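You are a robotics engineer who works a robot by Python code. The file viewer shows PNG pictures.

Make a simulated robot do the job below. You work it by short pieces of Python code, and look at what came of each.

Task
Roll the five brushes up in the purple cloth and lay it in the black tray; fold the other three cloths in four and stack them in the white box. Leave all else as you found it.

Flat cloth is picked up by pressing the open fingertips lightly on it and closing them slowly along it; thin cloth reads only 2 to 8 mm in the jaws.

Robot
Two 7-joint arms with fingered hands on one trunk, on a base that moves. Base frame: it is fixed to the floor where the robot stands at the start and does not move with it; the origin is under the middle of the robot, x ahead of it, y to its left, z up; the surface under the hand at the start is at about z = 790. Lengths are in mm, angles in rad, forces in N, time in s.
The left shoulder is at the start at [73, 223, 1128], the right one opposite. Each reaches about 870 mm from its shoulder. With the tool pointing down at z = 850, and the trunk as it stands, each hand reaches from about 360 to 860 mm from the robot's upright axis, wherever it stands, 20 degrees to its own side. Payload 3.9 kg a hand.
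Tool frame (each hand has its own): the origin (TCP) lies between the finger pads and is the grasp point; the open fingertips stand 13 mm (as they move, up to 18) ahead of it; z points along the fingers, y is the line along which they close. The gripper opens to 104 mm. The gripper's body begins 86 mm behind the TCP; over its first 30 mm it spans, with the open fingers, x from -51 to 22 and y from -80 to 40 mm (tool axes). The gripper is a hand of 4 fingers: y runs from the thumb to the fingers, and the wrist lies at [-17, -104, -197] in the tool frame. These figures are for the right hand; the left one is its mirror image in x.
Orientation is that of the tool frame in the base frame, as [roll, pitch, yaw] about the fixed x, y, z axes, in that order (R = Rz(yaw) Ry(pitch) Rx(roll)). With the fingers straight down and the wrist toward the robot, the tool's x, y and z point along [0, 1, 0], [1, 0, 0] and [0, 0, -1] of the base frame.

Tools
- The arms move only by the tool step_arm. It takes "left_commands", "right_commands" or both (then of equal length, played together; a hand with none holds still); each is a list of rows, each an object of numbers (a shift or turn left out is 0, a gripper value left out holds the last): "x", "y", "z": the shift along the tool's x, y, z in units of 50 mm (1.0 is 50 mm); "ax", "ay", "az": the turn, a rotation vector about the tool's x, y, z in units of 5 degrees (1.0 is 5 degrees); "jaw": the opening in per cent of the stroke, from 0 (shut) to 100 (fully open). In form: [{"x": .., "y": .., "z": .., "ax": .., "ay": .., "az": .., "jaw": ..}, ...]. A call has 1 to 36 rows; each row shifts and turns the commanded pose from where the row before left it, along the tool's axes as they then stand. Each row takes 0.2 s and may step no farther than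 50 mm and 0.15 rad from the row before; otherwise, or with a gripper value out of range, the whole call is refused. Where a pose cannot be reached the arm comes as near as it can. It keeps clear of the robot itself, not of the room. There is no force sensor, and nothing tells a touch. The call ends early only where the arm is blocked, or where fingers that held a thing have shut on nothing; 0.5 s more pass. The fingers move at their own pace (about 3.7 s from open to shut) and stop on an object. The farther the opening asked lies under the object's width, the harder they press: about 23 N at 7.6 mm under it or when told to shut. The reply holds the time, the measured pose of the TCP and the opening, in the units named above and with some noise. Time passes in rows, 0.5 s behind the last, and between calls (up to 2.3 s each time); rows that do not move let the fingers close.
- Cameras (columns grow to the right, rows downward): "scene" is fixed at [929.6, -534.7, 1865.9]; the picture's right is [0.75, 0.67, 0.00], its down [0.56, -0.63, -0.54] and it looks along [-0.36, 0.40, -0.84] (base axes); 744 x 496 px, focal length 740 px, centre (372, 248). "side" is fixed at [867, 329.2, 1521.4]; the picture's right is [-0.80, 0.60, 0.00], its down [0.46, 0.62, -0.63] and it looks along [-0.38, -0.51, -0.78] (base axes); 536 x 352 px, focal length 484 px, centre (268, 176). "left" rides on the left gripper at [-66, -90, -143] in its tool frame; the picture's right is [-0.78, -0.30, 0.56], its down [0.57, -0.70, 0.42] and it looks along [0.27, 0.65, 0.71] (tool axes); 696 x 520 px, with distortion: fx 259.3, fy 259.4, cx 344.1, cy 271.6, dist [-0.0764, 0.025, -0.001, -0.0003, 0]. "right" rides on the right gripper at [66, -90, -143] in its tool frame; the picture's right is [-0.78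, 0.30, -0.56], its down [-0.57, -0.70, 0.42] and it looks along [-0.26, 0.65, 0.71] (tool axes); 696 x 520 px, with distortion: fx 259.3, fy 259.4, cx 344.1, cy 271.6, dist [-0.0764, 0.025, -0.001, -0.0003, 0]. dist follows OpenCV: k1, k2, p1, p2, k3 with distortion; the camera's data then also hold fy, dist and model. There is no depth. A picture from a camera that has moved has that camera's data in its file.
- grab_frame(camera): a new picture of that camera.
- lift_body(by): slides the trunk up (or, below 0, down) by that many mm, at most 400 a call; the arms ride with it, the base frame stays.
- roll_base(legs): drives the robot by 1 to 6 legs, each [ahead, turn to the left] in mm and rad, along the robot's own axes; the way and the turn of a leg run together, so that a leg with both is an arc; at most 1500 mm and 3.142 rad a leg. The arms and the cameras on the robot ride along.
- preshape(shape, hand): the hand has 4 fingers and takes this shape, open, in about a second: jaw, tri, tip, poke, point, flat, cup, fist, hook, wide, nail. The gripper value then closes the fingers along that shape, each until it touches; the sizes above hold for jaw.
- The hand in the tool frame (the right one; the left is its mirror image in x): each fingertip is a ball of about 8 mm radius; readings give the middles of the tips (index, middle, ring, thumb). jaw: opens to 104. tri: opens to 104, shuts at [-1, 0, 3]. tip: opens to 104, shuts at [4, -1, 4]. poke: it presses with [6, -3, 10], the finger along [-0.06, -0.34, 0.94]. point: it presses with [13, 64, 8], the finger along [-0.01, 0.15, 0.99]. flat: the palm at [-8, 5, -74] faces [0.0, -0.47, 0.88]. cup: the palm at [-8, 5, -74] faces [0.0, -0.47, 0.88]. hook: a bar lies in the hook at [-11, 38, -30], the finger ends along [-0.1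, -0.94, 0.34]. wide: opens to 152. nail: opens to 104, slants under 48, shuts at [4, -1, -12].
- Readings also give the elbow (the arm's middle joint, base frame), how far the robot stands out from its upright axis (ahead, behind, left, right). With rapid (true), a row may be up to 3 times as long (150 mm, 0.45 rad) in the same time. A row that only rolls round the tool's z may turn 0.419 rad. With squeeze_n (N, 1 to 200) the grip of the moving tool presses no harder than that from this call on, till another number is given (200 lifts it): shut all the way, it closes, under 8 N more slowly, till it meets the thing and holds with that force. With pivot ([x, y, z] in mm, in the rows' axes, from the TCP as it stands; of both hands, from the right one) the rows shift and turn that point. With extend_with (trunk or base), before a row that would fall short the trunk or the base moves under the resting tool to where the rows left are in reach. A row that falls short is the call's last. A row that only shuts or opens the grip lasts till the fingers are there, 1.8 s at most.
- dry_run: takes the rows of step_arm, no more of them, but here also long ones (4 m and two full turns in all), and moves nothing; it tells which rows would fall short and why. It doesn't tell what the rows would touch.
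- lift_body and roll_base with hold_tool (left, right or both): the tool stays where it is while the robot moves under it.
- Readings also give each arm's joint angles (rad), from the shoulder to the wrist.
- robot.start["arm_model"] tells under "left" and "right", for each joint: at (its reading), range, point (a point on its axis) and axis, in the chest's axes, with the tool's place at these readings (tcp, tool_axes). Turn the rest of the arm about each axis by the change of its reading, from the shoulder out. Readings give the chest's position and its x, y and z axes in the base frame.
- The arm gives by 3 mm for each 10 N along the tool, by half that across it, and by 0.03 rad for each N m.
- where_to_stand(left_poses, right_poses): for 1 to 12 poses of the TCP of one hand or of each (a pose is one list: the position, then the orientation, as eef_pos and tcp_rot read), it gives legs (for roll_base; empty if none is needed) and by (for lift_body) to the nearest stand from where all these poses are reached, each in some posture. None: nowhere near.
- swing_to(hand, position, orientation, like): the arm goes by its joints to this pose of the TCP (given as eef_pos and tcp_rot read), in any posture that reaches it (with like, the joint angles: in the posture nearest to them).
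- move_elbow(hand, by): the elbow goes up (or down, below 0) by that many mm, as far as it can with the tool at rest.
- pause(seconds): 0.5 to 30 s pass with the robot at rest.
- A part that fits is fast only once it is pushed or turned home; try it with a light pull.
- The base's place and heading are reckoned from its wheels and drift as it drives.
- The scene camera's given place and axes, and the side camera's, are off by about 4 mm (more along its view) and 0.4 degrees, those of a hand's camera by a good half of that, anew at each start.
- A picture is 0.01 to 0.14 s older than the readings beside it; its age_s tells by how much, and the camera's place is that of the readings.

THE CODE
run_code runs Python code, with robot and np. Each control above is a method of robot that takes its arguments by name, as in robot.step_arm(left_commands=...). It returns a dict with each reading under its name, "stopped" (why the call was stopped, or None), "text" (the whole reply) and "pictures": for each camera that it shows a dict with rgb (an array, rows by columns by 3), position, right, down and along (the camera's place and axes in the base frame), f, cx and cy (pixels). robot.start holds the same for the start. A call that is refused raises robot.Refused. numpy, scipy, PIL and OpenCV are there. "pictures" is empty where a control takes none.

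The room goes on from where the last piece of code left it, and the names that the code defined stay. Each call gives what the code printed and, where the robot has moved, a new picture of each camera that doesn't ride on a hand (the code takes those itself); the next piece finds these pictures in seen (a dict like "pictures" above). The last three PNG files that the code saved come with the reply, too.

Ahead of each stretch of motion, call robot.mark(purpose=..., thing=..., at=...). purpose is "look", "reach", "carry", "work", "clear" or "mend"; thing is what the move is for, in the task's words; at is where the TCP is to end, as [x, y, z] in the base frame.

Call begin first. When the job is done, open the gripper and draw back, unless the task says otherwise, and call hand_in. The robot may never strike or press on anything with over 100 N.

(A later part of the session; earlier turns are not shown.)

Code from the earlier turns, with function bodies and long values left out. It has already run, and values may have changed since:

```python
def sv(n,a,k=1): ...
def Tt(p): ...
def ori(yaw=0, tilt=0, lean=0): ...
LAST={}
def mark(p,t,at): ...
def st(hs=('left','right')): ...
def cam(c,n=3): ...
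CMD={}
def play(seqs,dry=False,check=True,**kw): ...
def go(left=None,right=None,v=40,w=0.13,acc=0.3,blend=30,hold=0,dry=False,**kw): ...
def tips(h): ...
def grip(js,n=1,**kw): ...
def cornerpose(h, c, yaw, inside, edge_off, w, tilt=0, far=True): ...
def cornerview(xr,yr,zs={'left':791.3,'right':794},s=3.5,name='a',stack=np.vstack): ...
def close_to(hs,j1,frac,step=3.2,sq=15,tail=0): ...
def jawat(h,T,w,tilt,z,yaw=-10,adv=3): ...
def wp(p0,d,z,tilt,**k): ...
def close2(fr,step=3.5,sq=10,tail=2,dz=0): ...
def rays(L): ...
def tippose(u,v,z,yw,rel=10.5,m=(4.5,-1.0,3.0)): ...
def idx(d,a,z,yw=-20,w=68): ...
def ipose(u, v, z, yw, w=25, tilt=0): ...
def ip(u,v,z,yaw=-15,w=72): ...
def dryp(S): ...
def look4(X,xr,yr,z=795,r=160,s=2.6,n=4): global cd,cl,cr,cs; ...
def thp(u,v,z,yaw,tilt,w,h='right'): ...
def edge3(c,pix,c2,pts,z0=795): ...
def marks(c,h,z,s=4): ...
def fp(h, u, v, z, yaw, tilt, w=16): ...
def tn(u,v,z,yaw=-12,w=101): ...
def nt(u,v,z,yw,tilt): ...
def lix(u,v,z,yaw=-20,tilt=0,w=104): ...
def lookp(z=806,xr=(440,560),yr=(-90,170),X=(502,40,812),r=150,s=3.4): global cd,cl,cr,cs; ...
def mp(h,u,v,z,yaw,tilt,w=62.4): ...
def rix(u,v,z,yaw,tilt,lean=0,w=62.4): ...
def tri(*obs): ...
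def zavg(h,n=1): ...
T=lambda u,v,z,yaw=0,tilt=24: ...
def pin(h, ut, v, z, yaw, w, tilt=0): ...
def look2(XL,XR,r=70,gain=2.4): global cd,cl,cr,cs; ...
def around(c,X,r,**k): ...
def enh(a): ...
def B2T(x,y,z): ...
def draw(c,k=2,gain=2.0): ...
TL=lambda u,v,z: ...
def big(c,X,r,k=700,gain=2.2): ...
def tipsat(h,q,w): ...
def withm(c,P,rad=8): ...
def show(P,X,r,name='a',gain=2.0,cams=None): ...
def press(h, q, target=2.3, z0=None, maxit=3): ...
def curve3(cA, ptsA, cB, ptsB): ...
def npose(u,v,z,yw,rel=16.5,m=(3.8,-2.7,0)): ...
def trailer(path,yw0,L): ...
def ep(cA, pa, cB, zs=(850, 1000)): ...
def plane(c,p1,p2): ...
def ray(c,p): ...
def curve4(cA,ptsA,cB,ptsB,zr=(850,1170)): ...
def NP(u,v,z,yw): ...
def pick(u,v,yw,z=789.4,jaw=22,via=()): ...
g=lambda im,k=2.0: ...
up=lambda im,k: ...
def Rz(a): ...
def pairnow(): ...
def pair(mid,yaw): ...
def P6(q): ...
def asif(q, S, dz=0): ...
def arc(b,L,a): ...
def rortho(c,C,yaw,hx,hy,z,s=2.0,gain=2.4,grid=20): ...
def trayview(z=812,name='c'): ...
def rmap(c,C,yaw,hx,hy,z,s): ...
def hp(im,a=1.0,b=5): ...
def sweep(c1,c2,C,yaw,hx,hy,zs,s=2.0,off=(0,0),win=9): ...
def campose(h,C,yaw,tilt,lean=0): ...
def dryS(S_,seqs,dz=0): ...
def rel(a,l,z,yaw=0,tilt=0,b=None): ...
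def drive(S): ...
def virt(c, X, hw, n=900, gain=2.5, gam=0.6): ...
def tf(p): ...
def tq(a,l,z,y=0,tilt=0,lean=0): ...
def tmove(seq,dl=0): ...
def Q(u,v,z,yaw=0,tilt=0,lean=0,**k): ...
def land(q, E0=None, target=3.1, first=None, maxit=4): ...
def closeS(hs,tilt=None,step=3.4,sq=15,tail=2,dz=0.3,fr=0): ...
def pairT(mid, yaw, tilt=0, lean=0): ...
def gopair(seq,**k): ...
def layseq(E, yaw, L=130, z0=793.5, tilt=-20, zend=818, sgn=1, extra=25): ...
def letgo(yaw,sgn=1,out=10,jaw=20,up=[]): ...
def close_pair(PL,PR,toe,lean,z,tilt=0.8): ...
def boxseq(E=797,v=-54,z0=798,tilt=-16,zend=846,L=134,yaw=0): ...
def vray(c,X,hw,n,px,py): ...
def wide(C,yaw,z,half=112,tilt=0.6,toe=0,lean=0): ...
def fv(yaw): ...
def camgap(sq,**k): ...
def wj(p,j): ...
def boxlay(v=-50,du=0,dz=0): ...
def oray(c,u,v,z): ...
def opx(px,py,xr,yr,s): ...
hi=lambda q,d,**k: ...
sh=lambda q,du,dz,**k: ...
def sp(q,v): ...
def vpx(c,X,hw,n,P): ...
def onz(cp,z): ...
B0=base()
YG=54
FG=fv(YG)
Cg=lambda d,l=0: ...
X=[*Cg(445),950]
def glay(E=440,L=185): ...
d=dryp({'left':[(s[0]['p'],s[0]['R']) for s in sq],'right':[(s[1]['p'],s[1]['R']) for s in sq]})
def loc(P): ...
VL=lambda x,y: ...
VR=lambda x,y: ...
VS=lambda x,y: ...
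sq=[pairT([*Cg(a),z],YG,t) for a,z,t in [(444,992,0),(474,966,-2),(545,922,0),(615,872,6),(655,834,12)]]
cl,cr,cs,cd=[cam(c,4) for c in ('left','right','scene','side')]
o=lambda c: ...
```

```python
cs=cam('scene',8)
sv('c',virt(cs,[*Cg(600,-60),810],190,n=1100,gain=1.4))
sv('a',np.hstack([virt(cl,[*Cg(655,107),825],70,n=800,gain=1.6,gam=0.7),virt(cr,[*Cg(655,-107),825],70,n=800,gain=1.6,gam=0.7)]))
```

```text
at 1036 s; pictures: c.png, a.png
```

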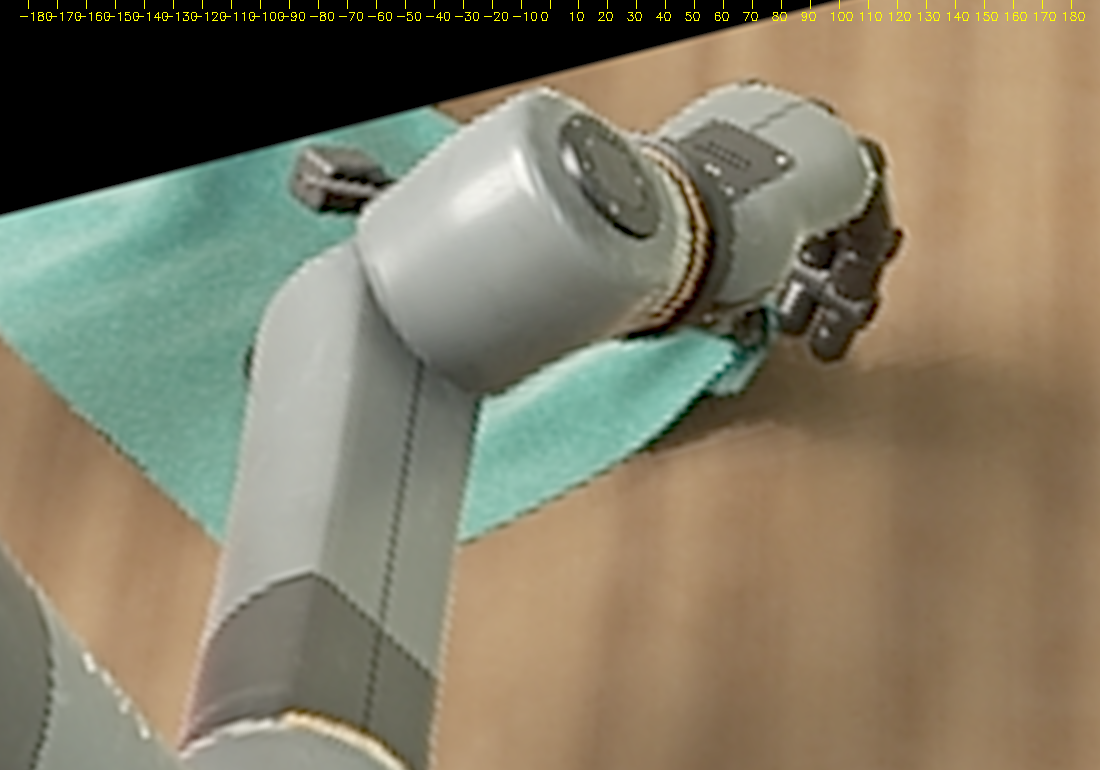

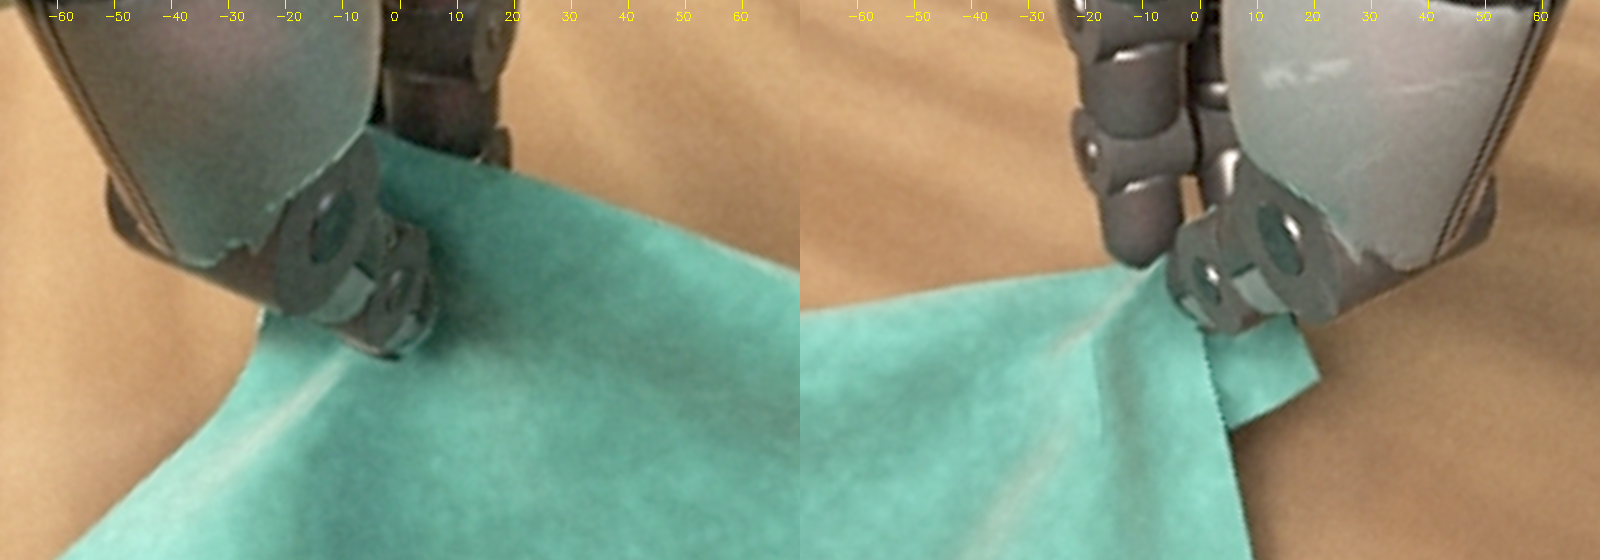

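```python
qL=Q(*Cg(660,107),840,YG,46,-6); qR=Q(*Cg(660,-108),842,YG,50,4)
if gopair([(qL,qR)],v=14,w=0.1,dry=True): gopair([(qL,qR)],v=14,w=0.1,hold=1)
st(); print(Tt(LAST['left_elbow']),Tt(LAST['right_elbow']))
cl,cr,cs=[cam(c,5) for c in ('left','right','scene')]
sv('c',virt(cs,[*Cg(650,-90),815],130,n=1000,gain=1.4))
sv('a',np.hstack([virt(cl,[*Cg(660,80),825],90,n=800,gain=1.6,gam=0.7),virt(cr,[*Cg(660,-80),825],90,n=800,gain=1.6,gam=0.7)]))
```

```text
DRY 8 rows: every row is in reach
left [589.5 638.2 839.7] rot [ -5.9 -46.1  53.8] w 0.0 jaw q [ 0.19  0.3  -0.52  1.2  -1.76 -0.38  2.29]
right [764.4 511.4 841.1] rot [  3.9 -50.1  54.4] w 1.3 jaw q [ 0.21  0.36 -0.58  1.18 -1.8  -0.5   2.38]
t 1037.7 base [289.12   41.583   0.949] chest z 1259.4 stopped None
[139.59590402 340.11910205 989.1       ] [627.87345831  -4.85080965 995.        ]
at 1038 s; pictures: scene, side, c.png, a.png
```

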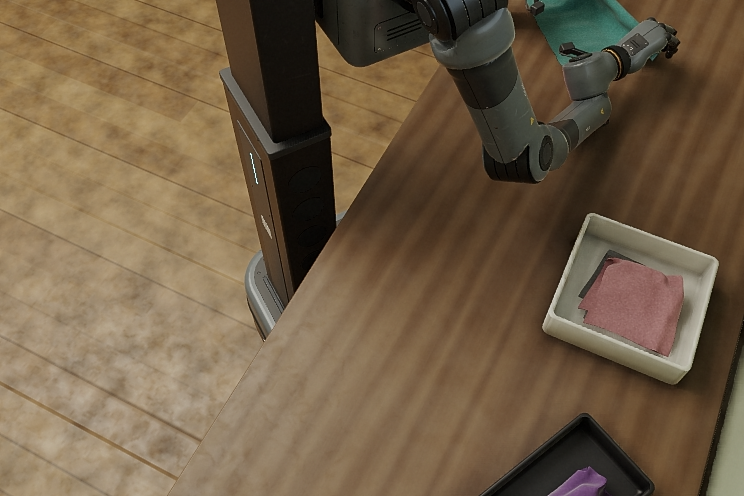

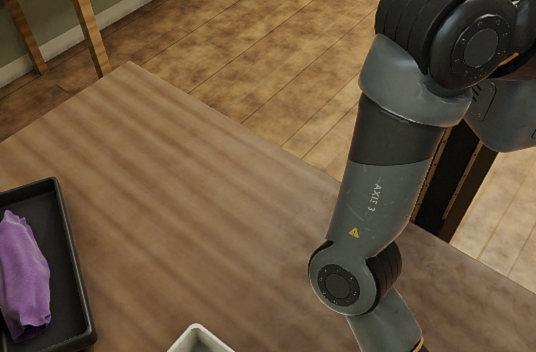

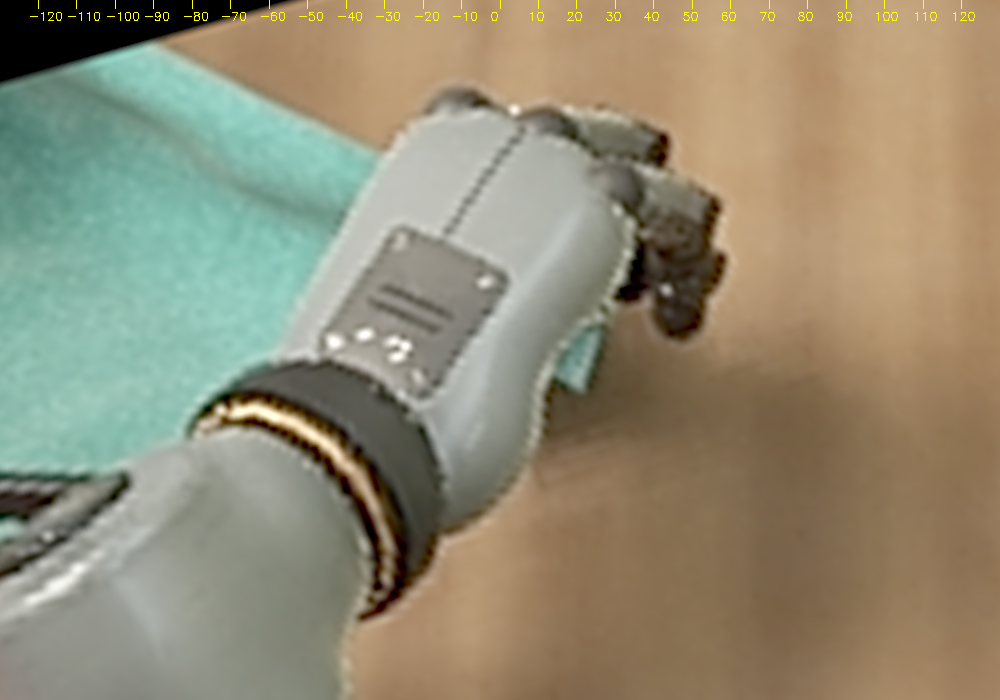

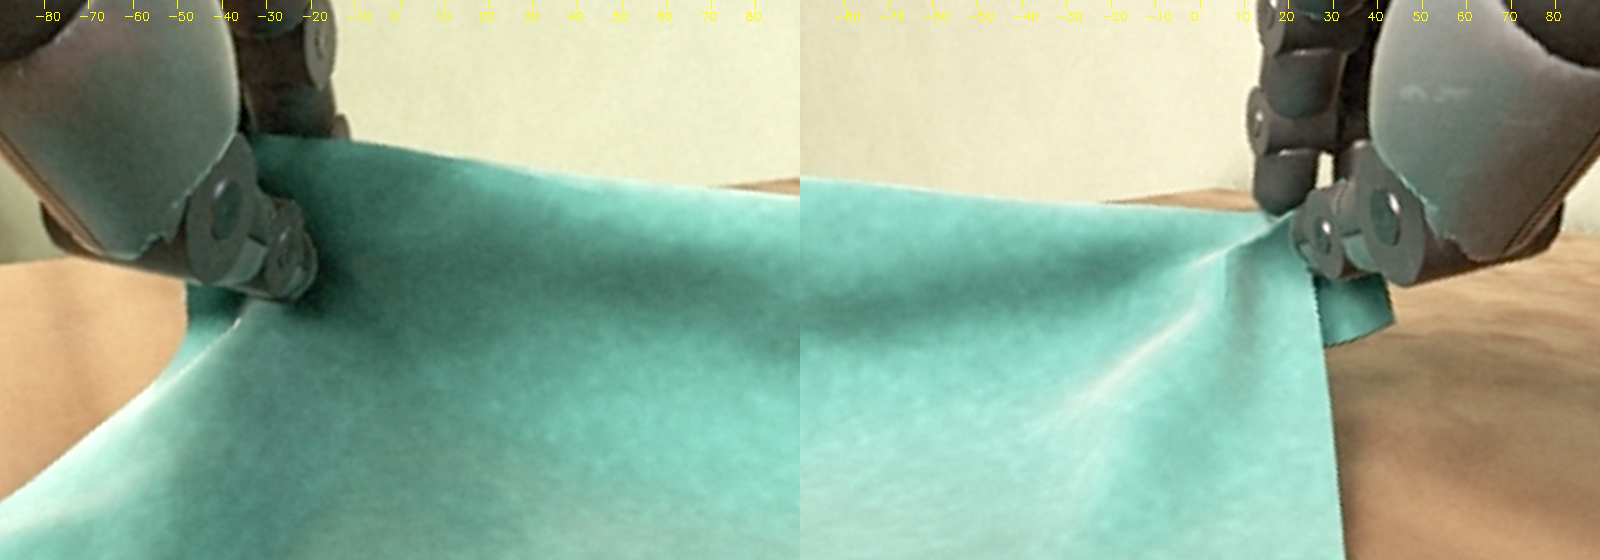

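```python
P,e=rays([vray(cr,[*Cg(660,-80),825],90,800,593,321),vray(cs,[*Cg(650,-90),815],130,1000,582,393)]); print(loc(P),e)
print([loc(t) for t in tips('right')]); print(vpx(cs,[*Cg(650,-90),815],130,1000,tips('right')))
print(loc(cl['position']),loc(cr['position']))
```

```text
[ 645. -120.  818.] [0.3, 0.3]
[array([ 668., -101.,  845.]), array([ 667., -120.,  843.]), array([ 663., -138.,  840.]), array([ 658., -108.,  837.])]
[[574. 240.]
 [632. 276.]
 [682. 317.]
 [574. 296.]]
[489.  56. 877.] [488. -52. 866.]
at 1038 s; pictures: none, as the robot has not moved
```

```python
mark('work','green cloth: set its far strip down and let go',[*Cg(628),819])
sq=[(Q(*Cg(654,107),826,YG,38,-5),Q(*Cg(654,-108),827,YG,40,3)),(Q(*Cg(626,107),819,YG,28,-4),Q(*Cg(626,-108),820,YG,28,2))]
gopair(sq,v=10,w=0.08,blend=8)
grip({'left':26,'right':26},2)
mark('clear','green cloth laid out',[*Cg(610),910])
sq=[wj((Q(*Cg(622,116),850,YG,22,-4),Q(*Cg(622,-117),850,YG,22,2)),36),wj((Q(*Cg(610,120),915,YG,0,0),Q(*Cg(610,-120),915,YG,0,0)),46)]
gopair(sq,v=22,blend=14)
st()
cl,cr,cs,cd=[cam(c,4) for c in ('left','right','scene','side')]
sv('b',np.hstack([g(cl['rgb'],1.2),g(cr['rgb'],1.2)]))
o=lambda c:rortho(c,Cg(600,10),YG,170,190,795,s=1.9,gain=1.3)
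sv('a',np.hstack([o(cl),o(cr)]))
```

```text
left [550.4 605.4 915.6] rot [ 0.1  0.2 53.8] w 46.2 jaw q [ 0.4   0.35 -0.56  1.74  0.11 -1.37  0.7 ]
right [744.1 464.8 914.4] rot [ 0.3  0.  53.8] w 47.3 jaw q [ 0.38  0.36 -0.53  1.76  0.11 -1.36  0.7 ]
t 1042.8 base [289.12   41.583   0.949] chest z 1259.9 stopped None
at 1043 s; pictures: scene, side, b.png, a.png
```

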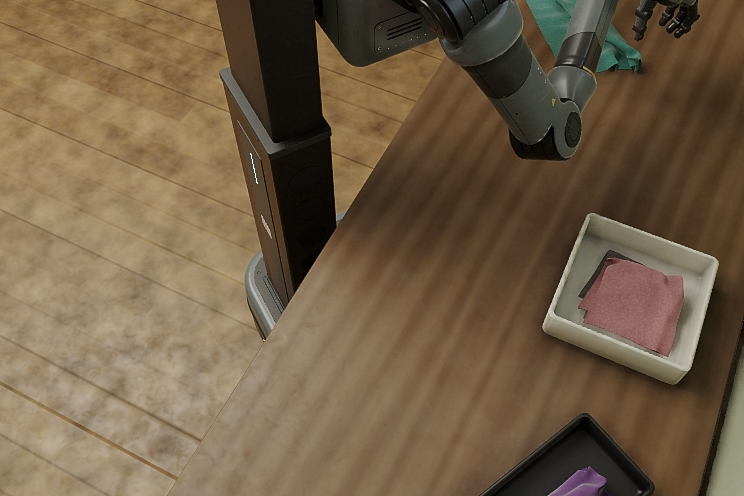

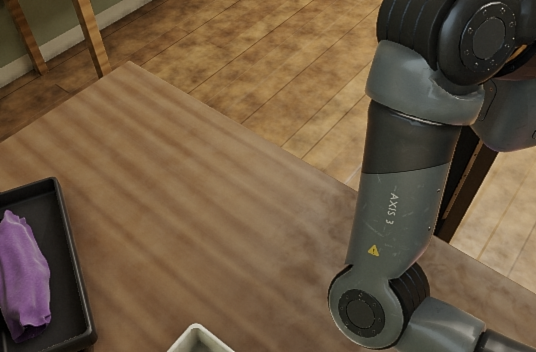

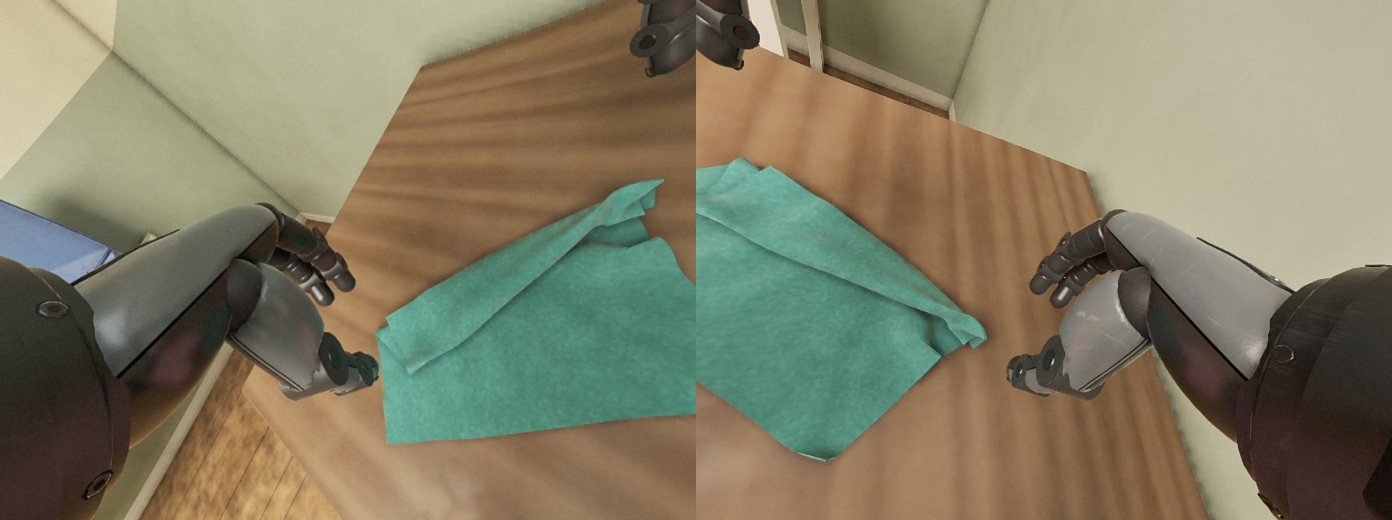

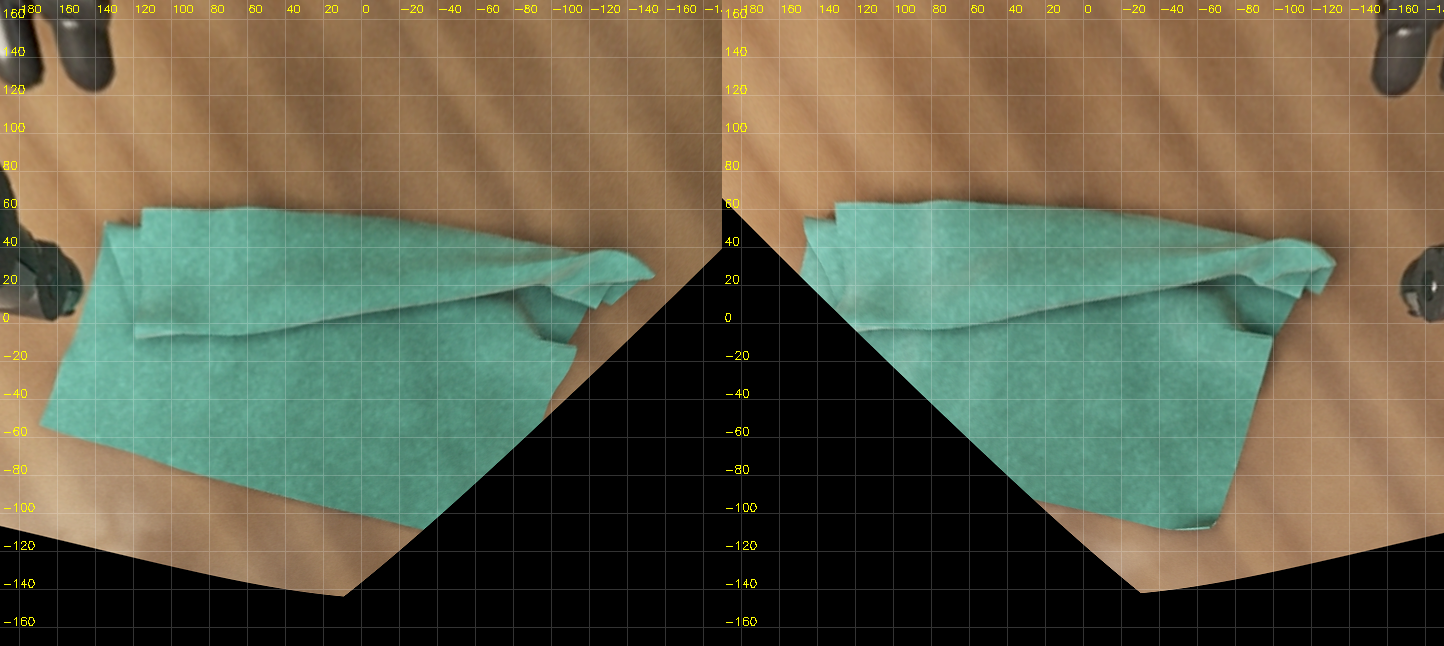

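```python
cl,cr,cs=[cam(c,8) for c in ('left','right','scene')]
o=lambda c:rortho(c,Cg(620,10),YG,70,160,805,s=4.6,gain=1.5,grid=20)
sv('a',np.vstack([o(cl),o(cr)]))
sv('c',virt(cs,[*Cg(615,-80),805],70,n=1000,gain=1.6))
print(loc(cl['position']),loc(cr['position']))
```

```text
[ 519.   53. 1058.] [ 519.  -53. 1058.]
at 1043 s; pictures: a.png, c.png
```

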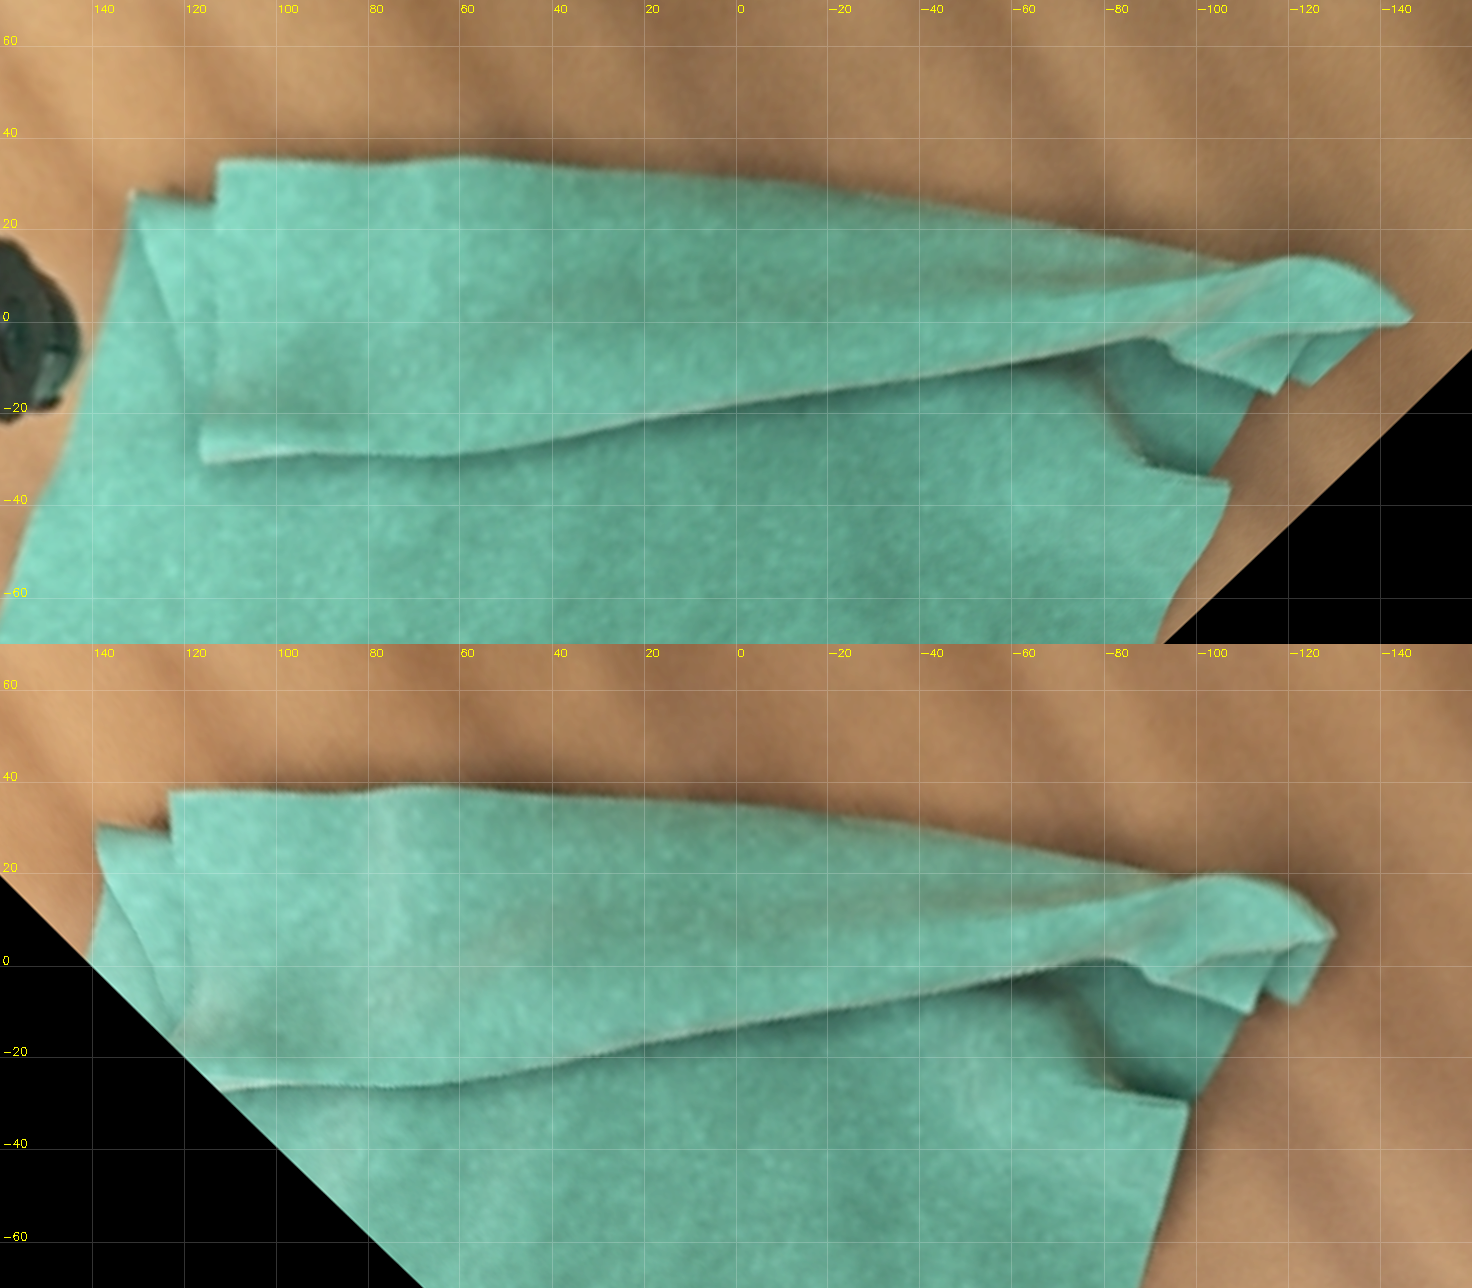

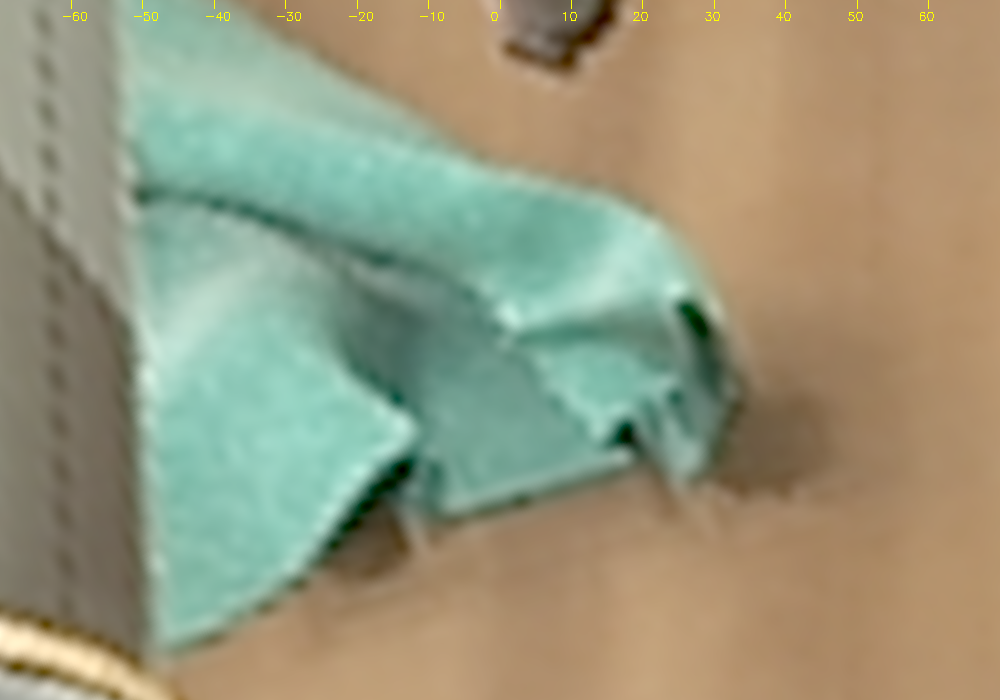

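```python
mark('work','green cloth: smooth the pleat out',[*Cg(709,45),812])
E0={'left':zavg('left')[2]}
go(left=[Q(*Cg(610,50),860,YG,1.0,jaw=48),sp(Q(*Cg(611.5,45),814,YG,1.0),16),sp(Q(*Cg(611.5,45),802.6,YG,1.0),6)],v=24,blend=10)
e=zavg('left')[2]-E0['left']; print(e)
if e<1.4: go(left=[Q(*Cg(611.5,45),802.6-(2.2-max(e,0)),YG,1.0)],v=6); print(zavg('left'))
z0=CMD['left'][0][2]
S=[(np.array([*Cg(611.5+(j-48)*0.52,45),z0]),ori(YG,1.0+0.3*(j-48)/52),j) for j in np.linspace(48,100,12)[1:]]
try: play({'left':S+[S[-1]]})
except RuntimeError as e: print(e)
st()
cl,cr=[cam(c,4) for c in ('left','right')]
o=lambda c:rortho(c,Cg(640,10),YG,170,190,795,s=1.9,gain=1.3)
sv('a',np.hstack([o(cl),o(cr)]))
```

```text
0.8999999999999773
[-0.11373475 -0.20774428  2.6       ]
left [627.4 585.1 801.3] rot [ 0.  -1.2 53.8] w 101.4 jaw q [ 0.52  0.22 -0.79  1.26 -0.01 -1.03  0.95]
right [745.  464.2 914.8] rot [ 0.3 -0.1 53.8] w 47.3 jaw q [ 0.38  0.36 -0.53  1.76  0.11 -1.36  0.7 ]
t 1048.8 base [289.12   41.583   0.949] chest z 1259.9 stopped None
at 1049 s; pictures: scene, side, a.png
```

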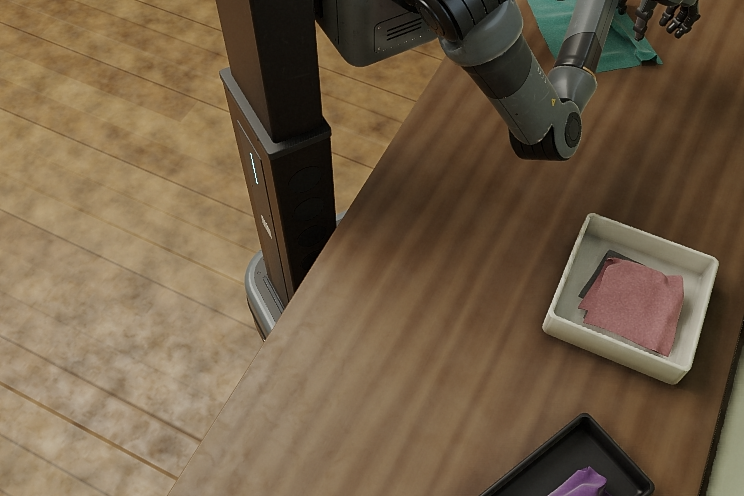

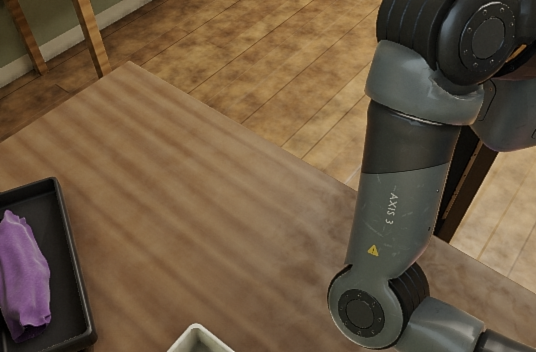

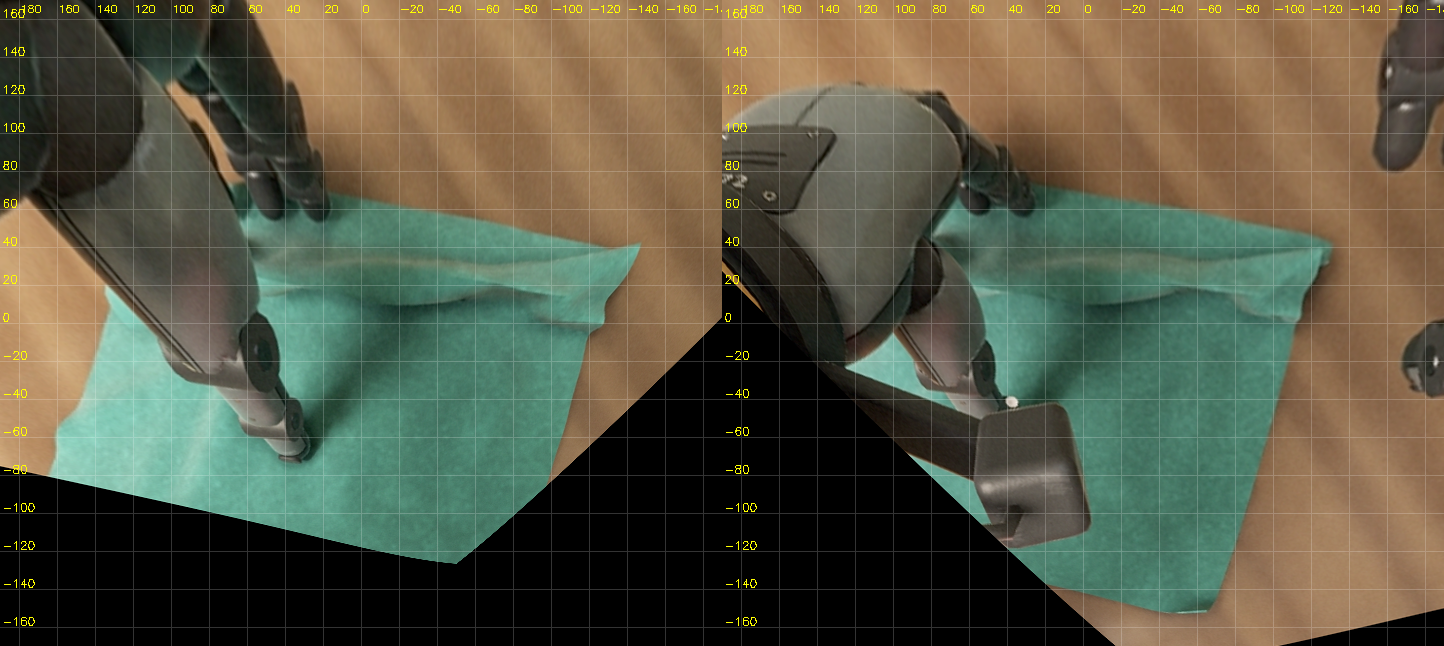

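```python
go(left=[Q(*Cg(640,45),809.2,YG,-7),Q(*Cg(706,42),809.2,YG,-7)],v=11,blend=3)
print(zavg('left'))
cl,cr=[cam(c,3) for c in ('left','right')]
o=lambda c:rortho(c,Cg(640,10),YG,170,190,795,s=1.9,gain=1.3)
sv('a',np.hstack([o(cl),o(cr)]))
```

```text
[-0.58019419  0.39776627  1.        ]
at 1051 s; pictures: scene, side, a.png
```

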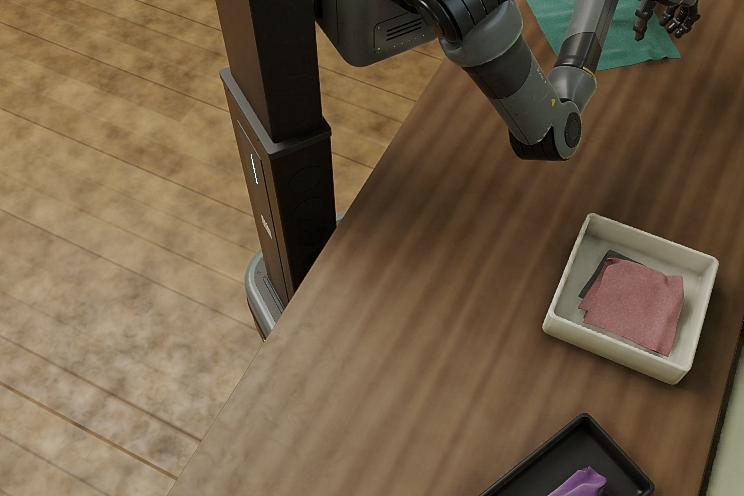

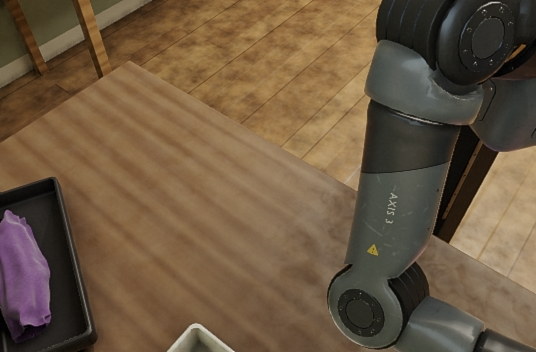

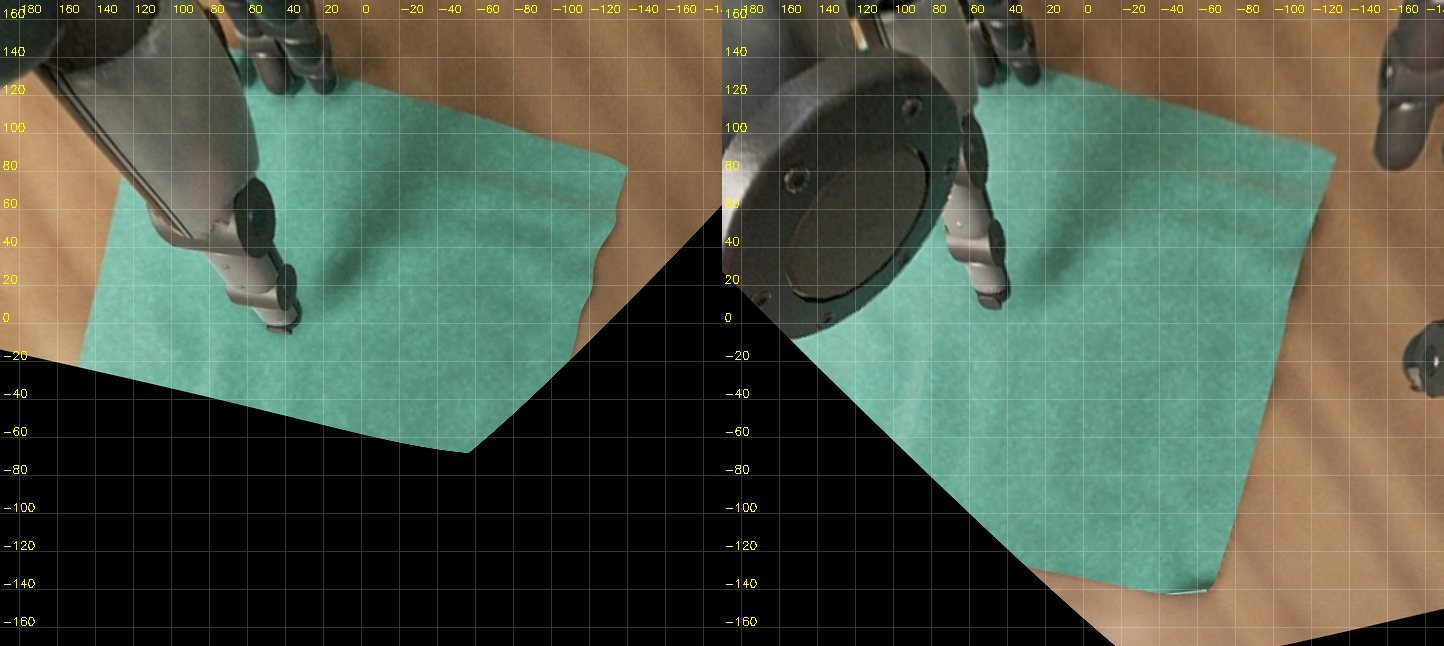

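```python
mark('reach','green cloth, middles of its side edges',[*Cg(637,32),878])
go(left=[Q(*Cg(700,50),845,YG,-4,jaw=80),Q(*Cg(665,135),880,38.5,0.6,jaw=46)],right=[Q(*Cg(610,-112),908,50,0.2),Q(*Cg(609.5,-70.5),880,38.5,0.6,jaw=46)],v=24,blend=16,hold=3)
st()
cl,cr,cs=[cam(c,5) for c in ('left','right','scene')]
CG=Cg(642,31)
o=lambda c:rortho(c,CG,38.5,160,160,793.5,s=2.3,gain=1.3)
sv('a',np.hstack([o(cl),o(cr)])); sv('b',o(cs)); print(CG)
```

```text
left [571.1 659.5 879.9] rot [ 0.1 -0.5 38.5] w 47.7 jaw q [ 0.58  0.52 -0.69  1.5   0.47 -1.04  0.5 ]
right [704.6 493.4 879.6] rot [ 0.1 -0.6 38.4] w 47.3 jaw q [ 0.43  0.22 -0.67  1.57 -0.13 -1.42  1.06]
t 1053.2 base [289.12   41.583   0.949] chest z 1259.7 stopped None
[641.39836057 579.19314663]
at 1053 s; pictures: scene, side, a.png, b.png
```

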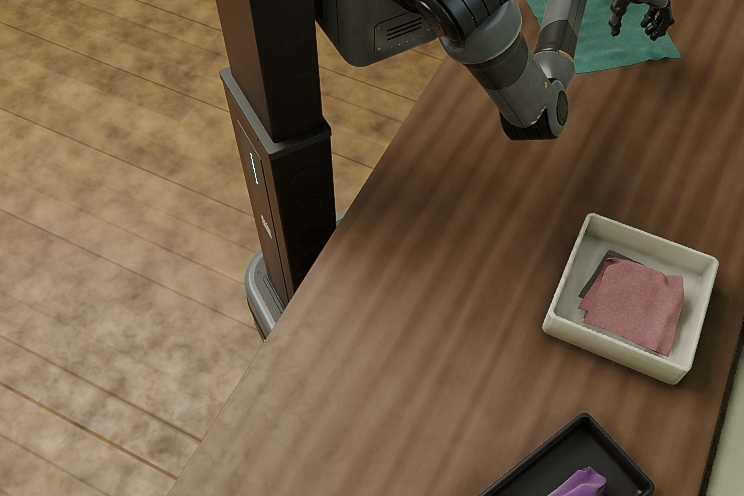

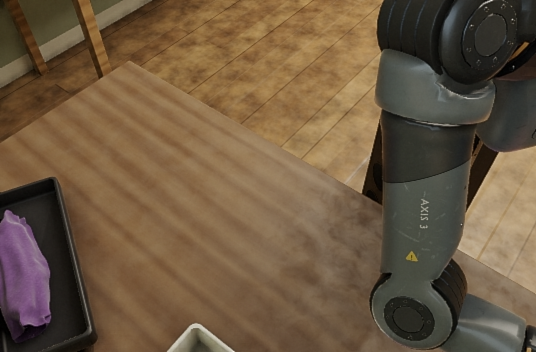

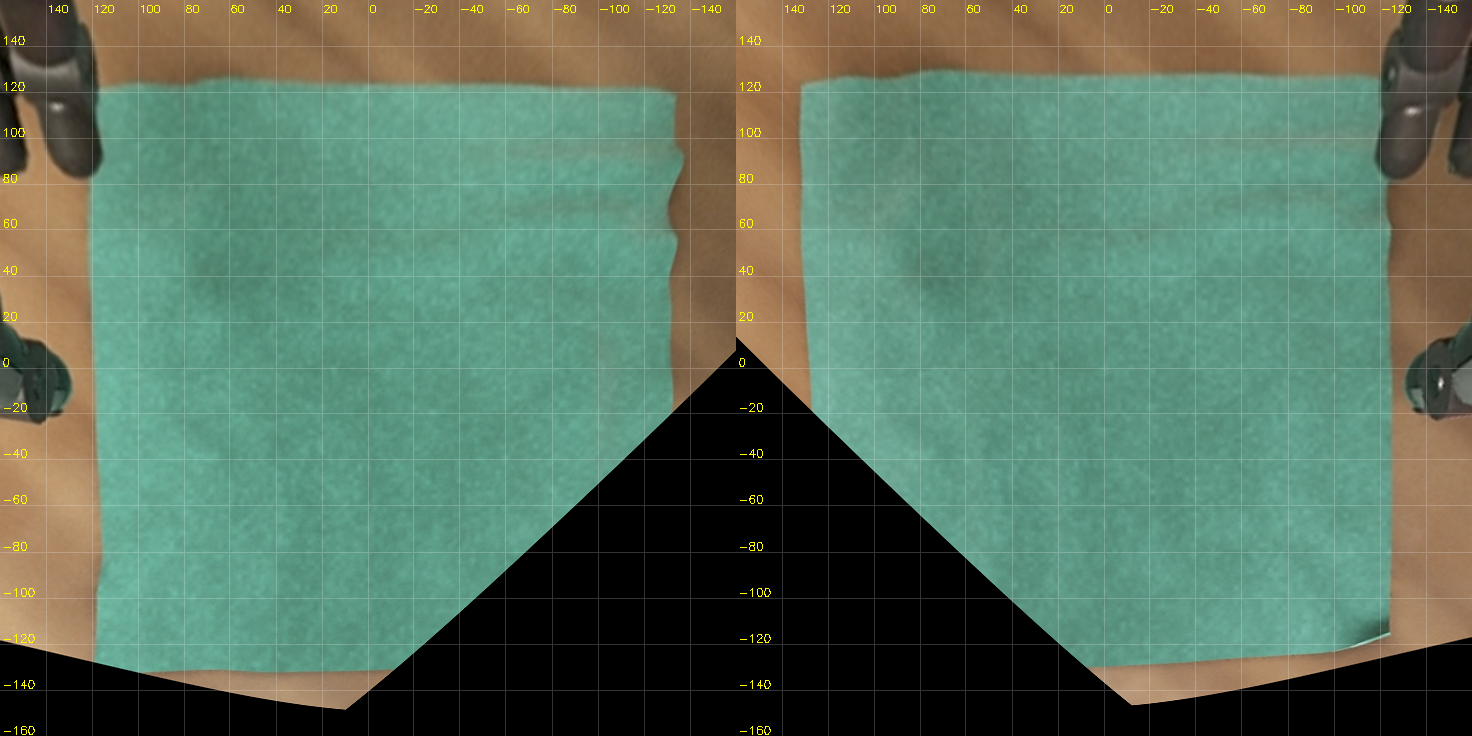

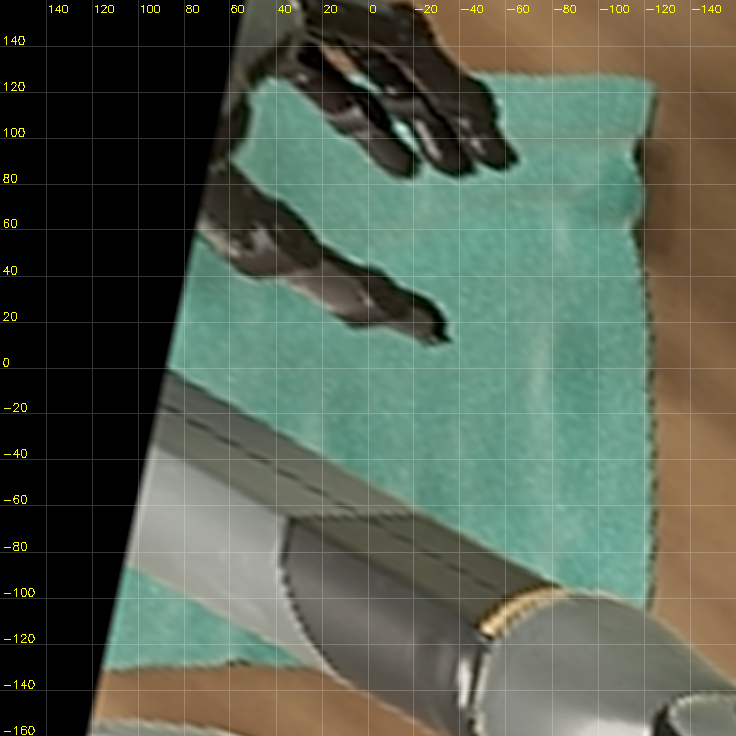

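```python
f2=fv(38.5); l2=np.array([-f2[1],f2[0]]); PL=CG-8.5*f2+101*l2; PR=CG-2*f2-106.5*l2
CS=Cg(520,-10)
sq=[wide(CG,38.5,804,104),wide(CG,38.5,940,104),wide(CS-fv(8)*98,8,930,104),wide(CS+fv(8)*60,8,818,104,-20),wide(CS+fv(8)*60,8,880,114,-10),wide(CS,50,890,85,0,6,5),wide(CS,98,880,45,2,12,9),wide(CS,98,804,45,2,12,9),wide(CS,98,1000,45,2,12,9)]
dryp({'left':[(s[0]['p'],s[0]['R']) for s in sq],'right':[(s[1]['p'],s[1]['R']) for s in sq]})
mark('work','green cloth: pinch the middles of its side edges',[*CG,802])
land({'left':Q(*PL,802.2,38.5,0.6),'right':Q(*PR,803.2,38.5,0.6)},target=3.1)
try: closeS(('left','right'),tilt=0.6)
except RuntimeError as e: print(e)
st()
cl,cr=[cam(c,3) for c in ('left','right')]
sv('a',np.hstack([o(cl),o(cr)]))
```

```text
every row is in reach
{'left': (np.float64(802.2), np.float64(0.6)), 'right': (np.float64(803.2), np.float64(3.7))}
{'left': (np.float64(799.6), np.float64(2.7)), 'right': (np.float64(803.2), np.float64(3.7))}
left [571.5 652.6 801.4] rot [-0.  -1.1 38.5] w 9.5 jaw q [ 0.53  0.44 -0.74  1.31  0.38 -0.84  0.51]
right [705.8 495.3 805.3] rot [ 0.2 -1.4 38.6] w 9.2 jaw q [ 0.4   0.2  -0.72  1.38 -0.19 -1.21  1.15]
t 1060.2 base [289.12   41.583   0.949] chest z 1259.6 stopped None
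at 1060 s; pictures: scene, side, a.png
```

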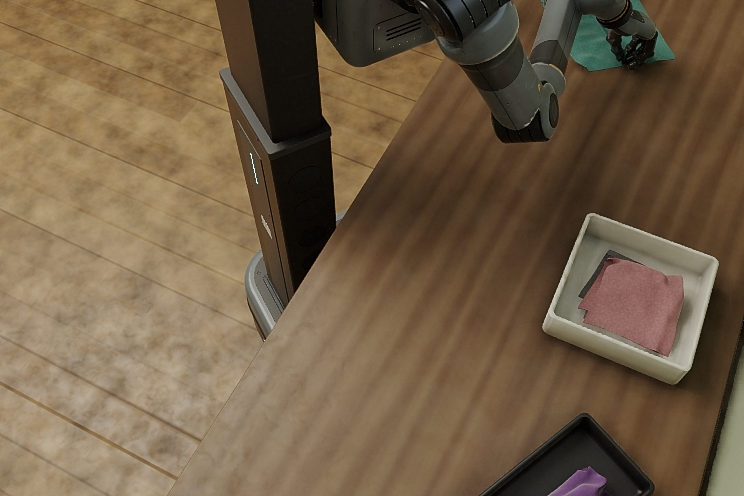

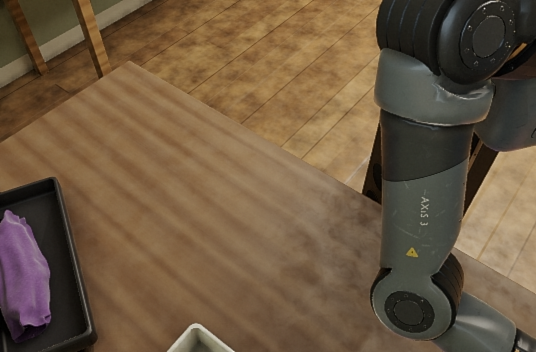

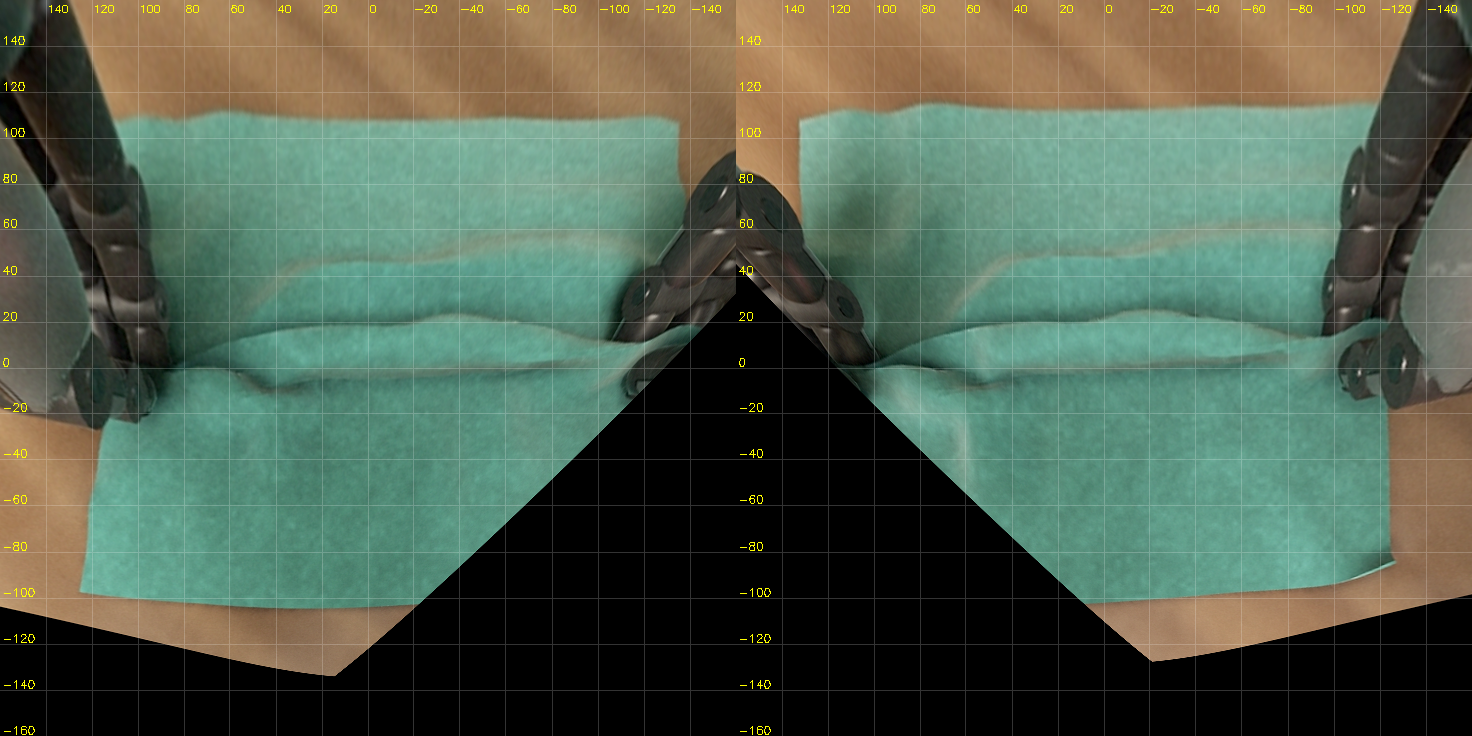

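```python
mark('work','green cloth: first fold',[*(CS+fv(8)*37),818])
m,y=pairnow(); print(m,y); f8=fv(8); E=CS-f8*65
gopair([pair([m[0],m[1],870],y),pair([m[0]-8,m[1]-8,935],y),pair([*(E-f8*25),938],8)],v=22,blend=30,hold=1)
st()
cl,cr,cs=[cam(c,2) for c in ('left','right','scene')]
sv('b',np.hstack([g(cl['rgb'],1.2),g(cr['rgb'],1.2)]))
```

```text
[639.00158299 573.77277236 801.7       ] 40.294220830122626
left [499.2 547.1 936.5] rot [ 0.  -1.1  6.1] w 7.0 jaw q [ 0.37  0.84 -0.59  2.07  0.89 -1.11  0.04]
right [528.5 341.1 939.1] rot [ 0.1 -1.   6.1] w 8.8 jaw q [ 1.52  0.56 -1.8   2.3   1.09 -1.81  2.95]
t 1066.0 base [289.12   41.583   0.949] chest z 1259.6 stopped None
at 1066 s; pictures: scene, side, b.png
```

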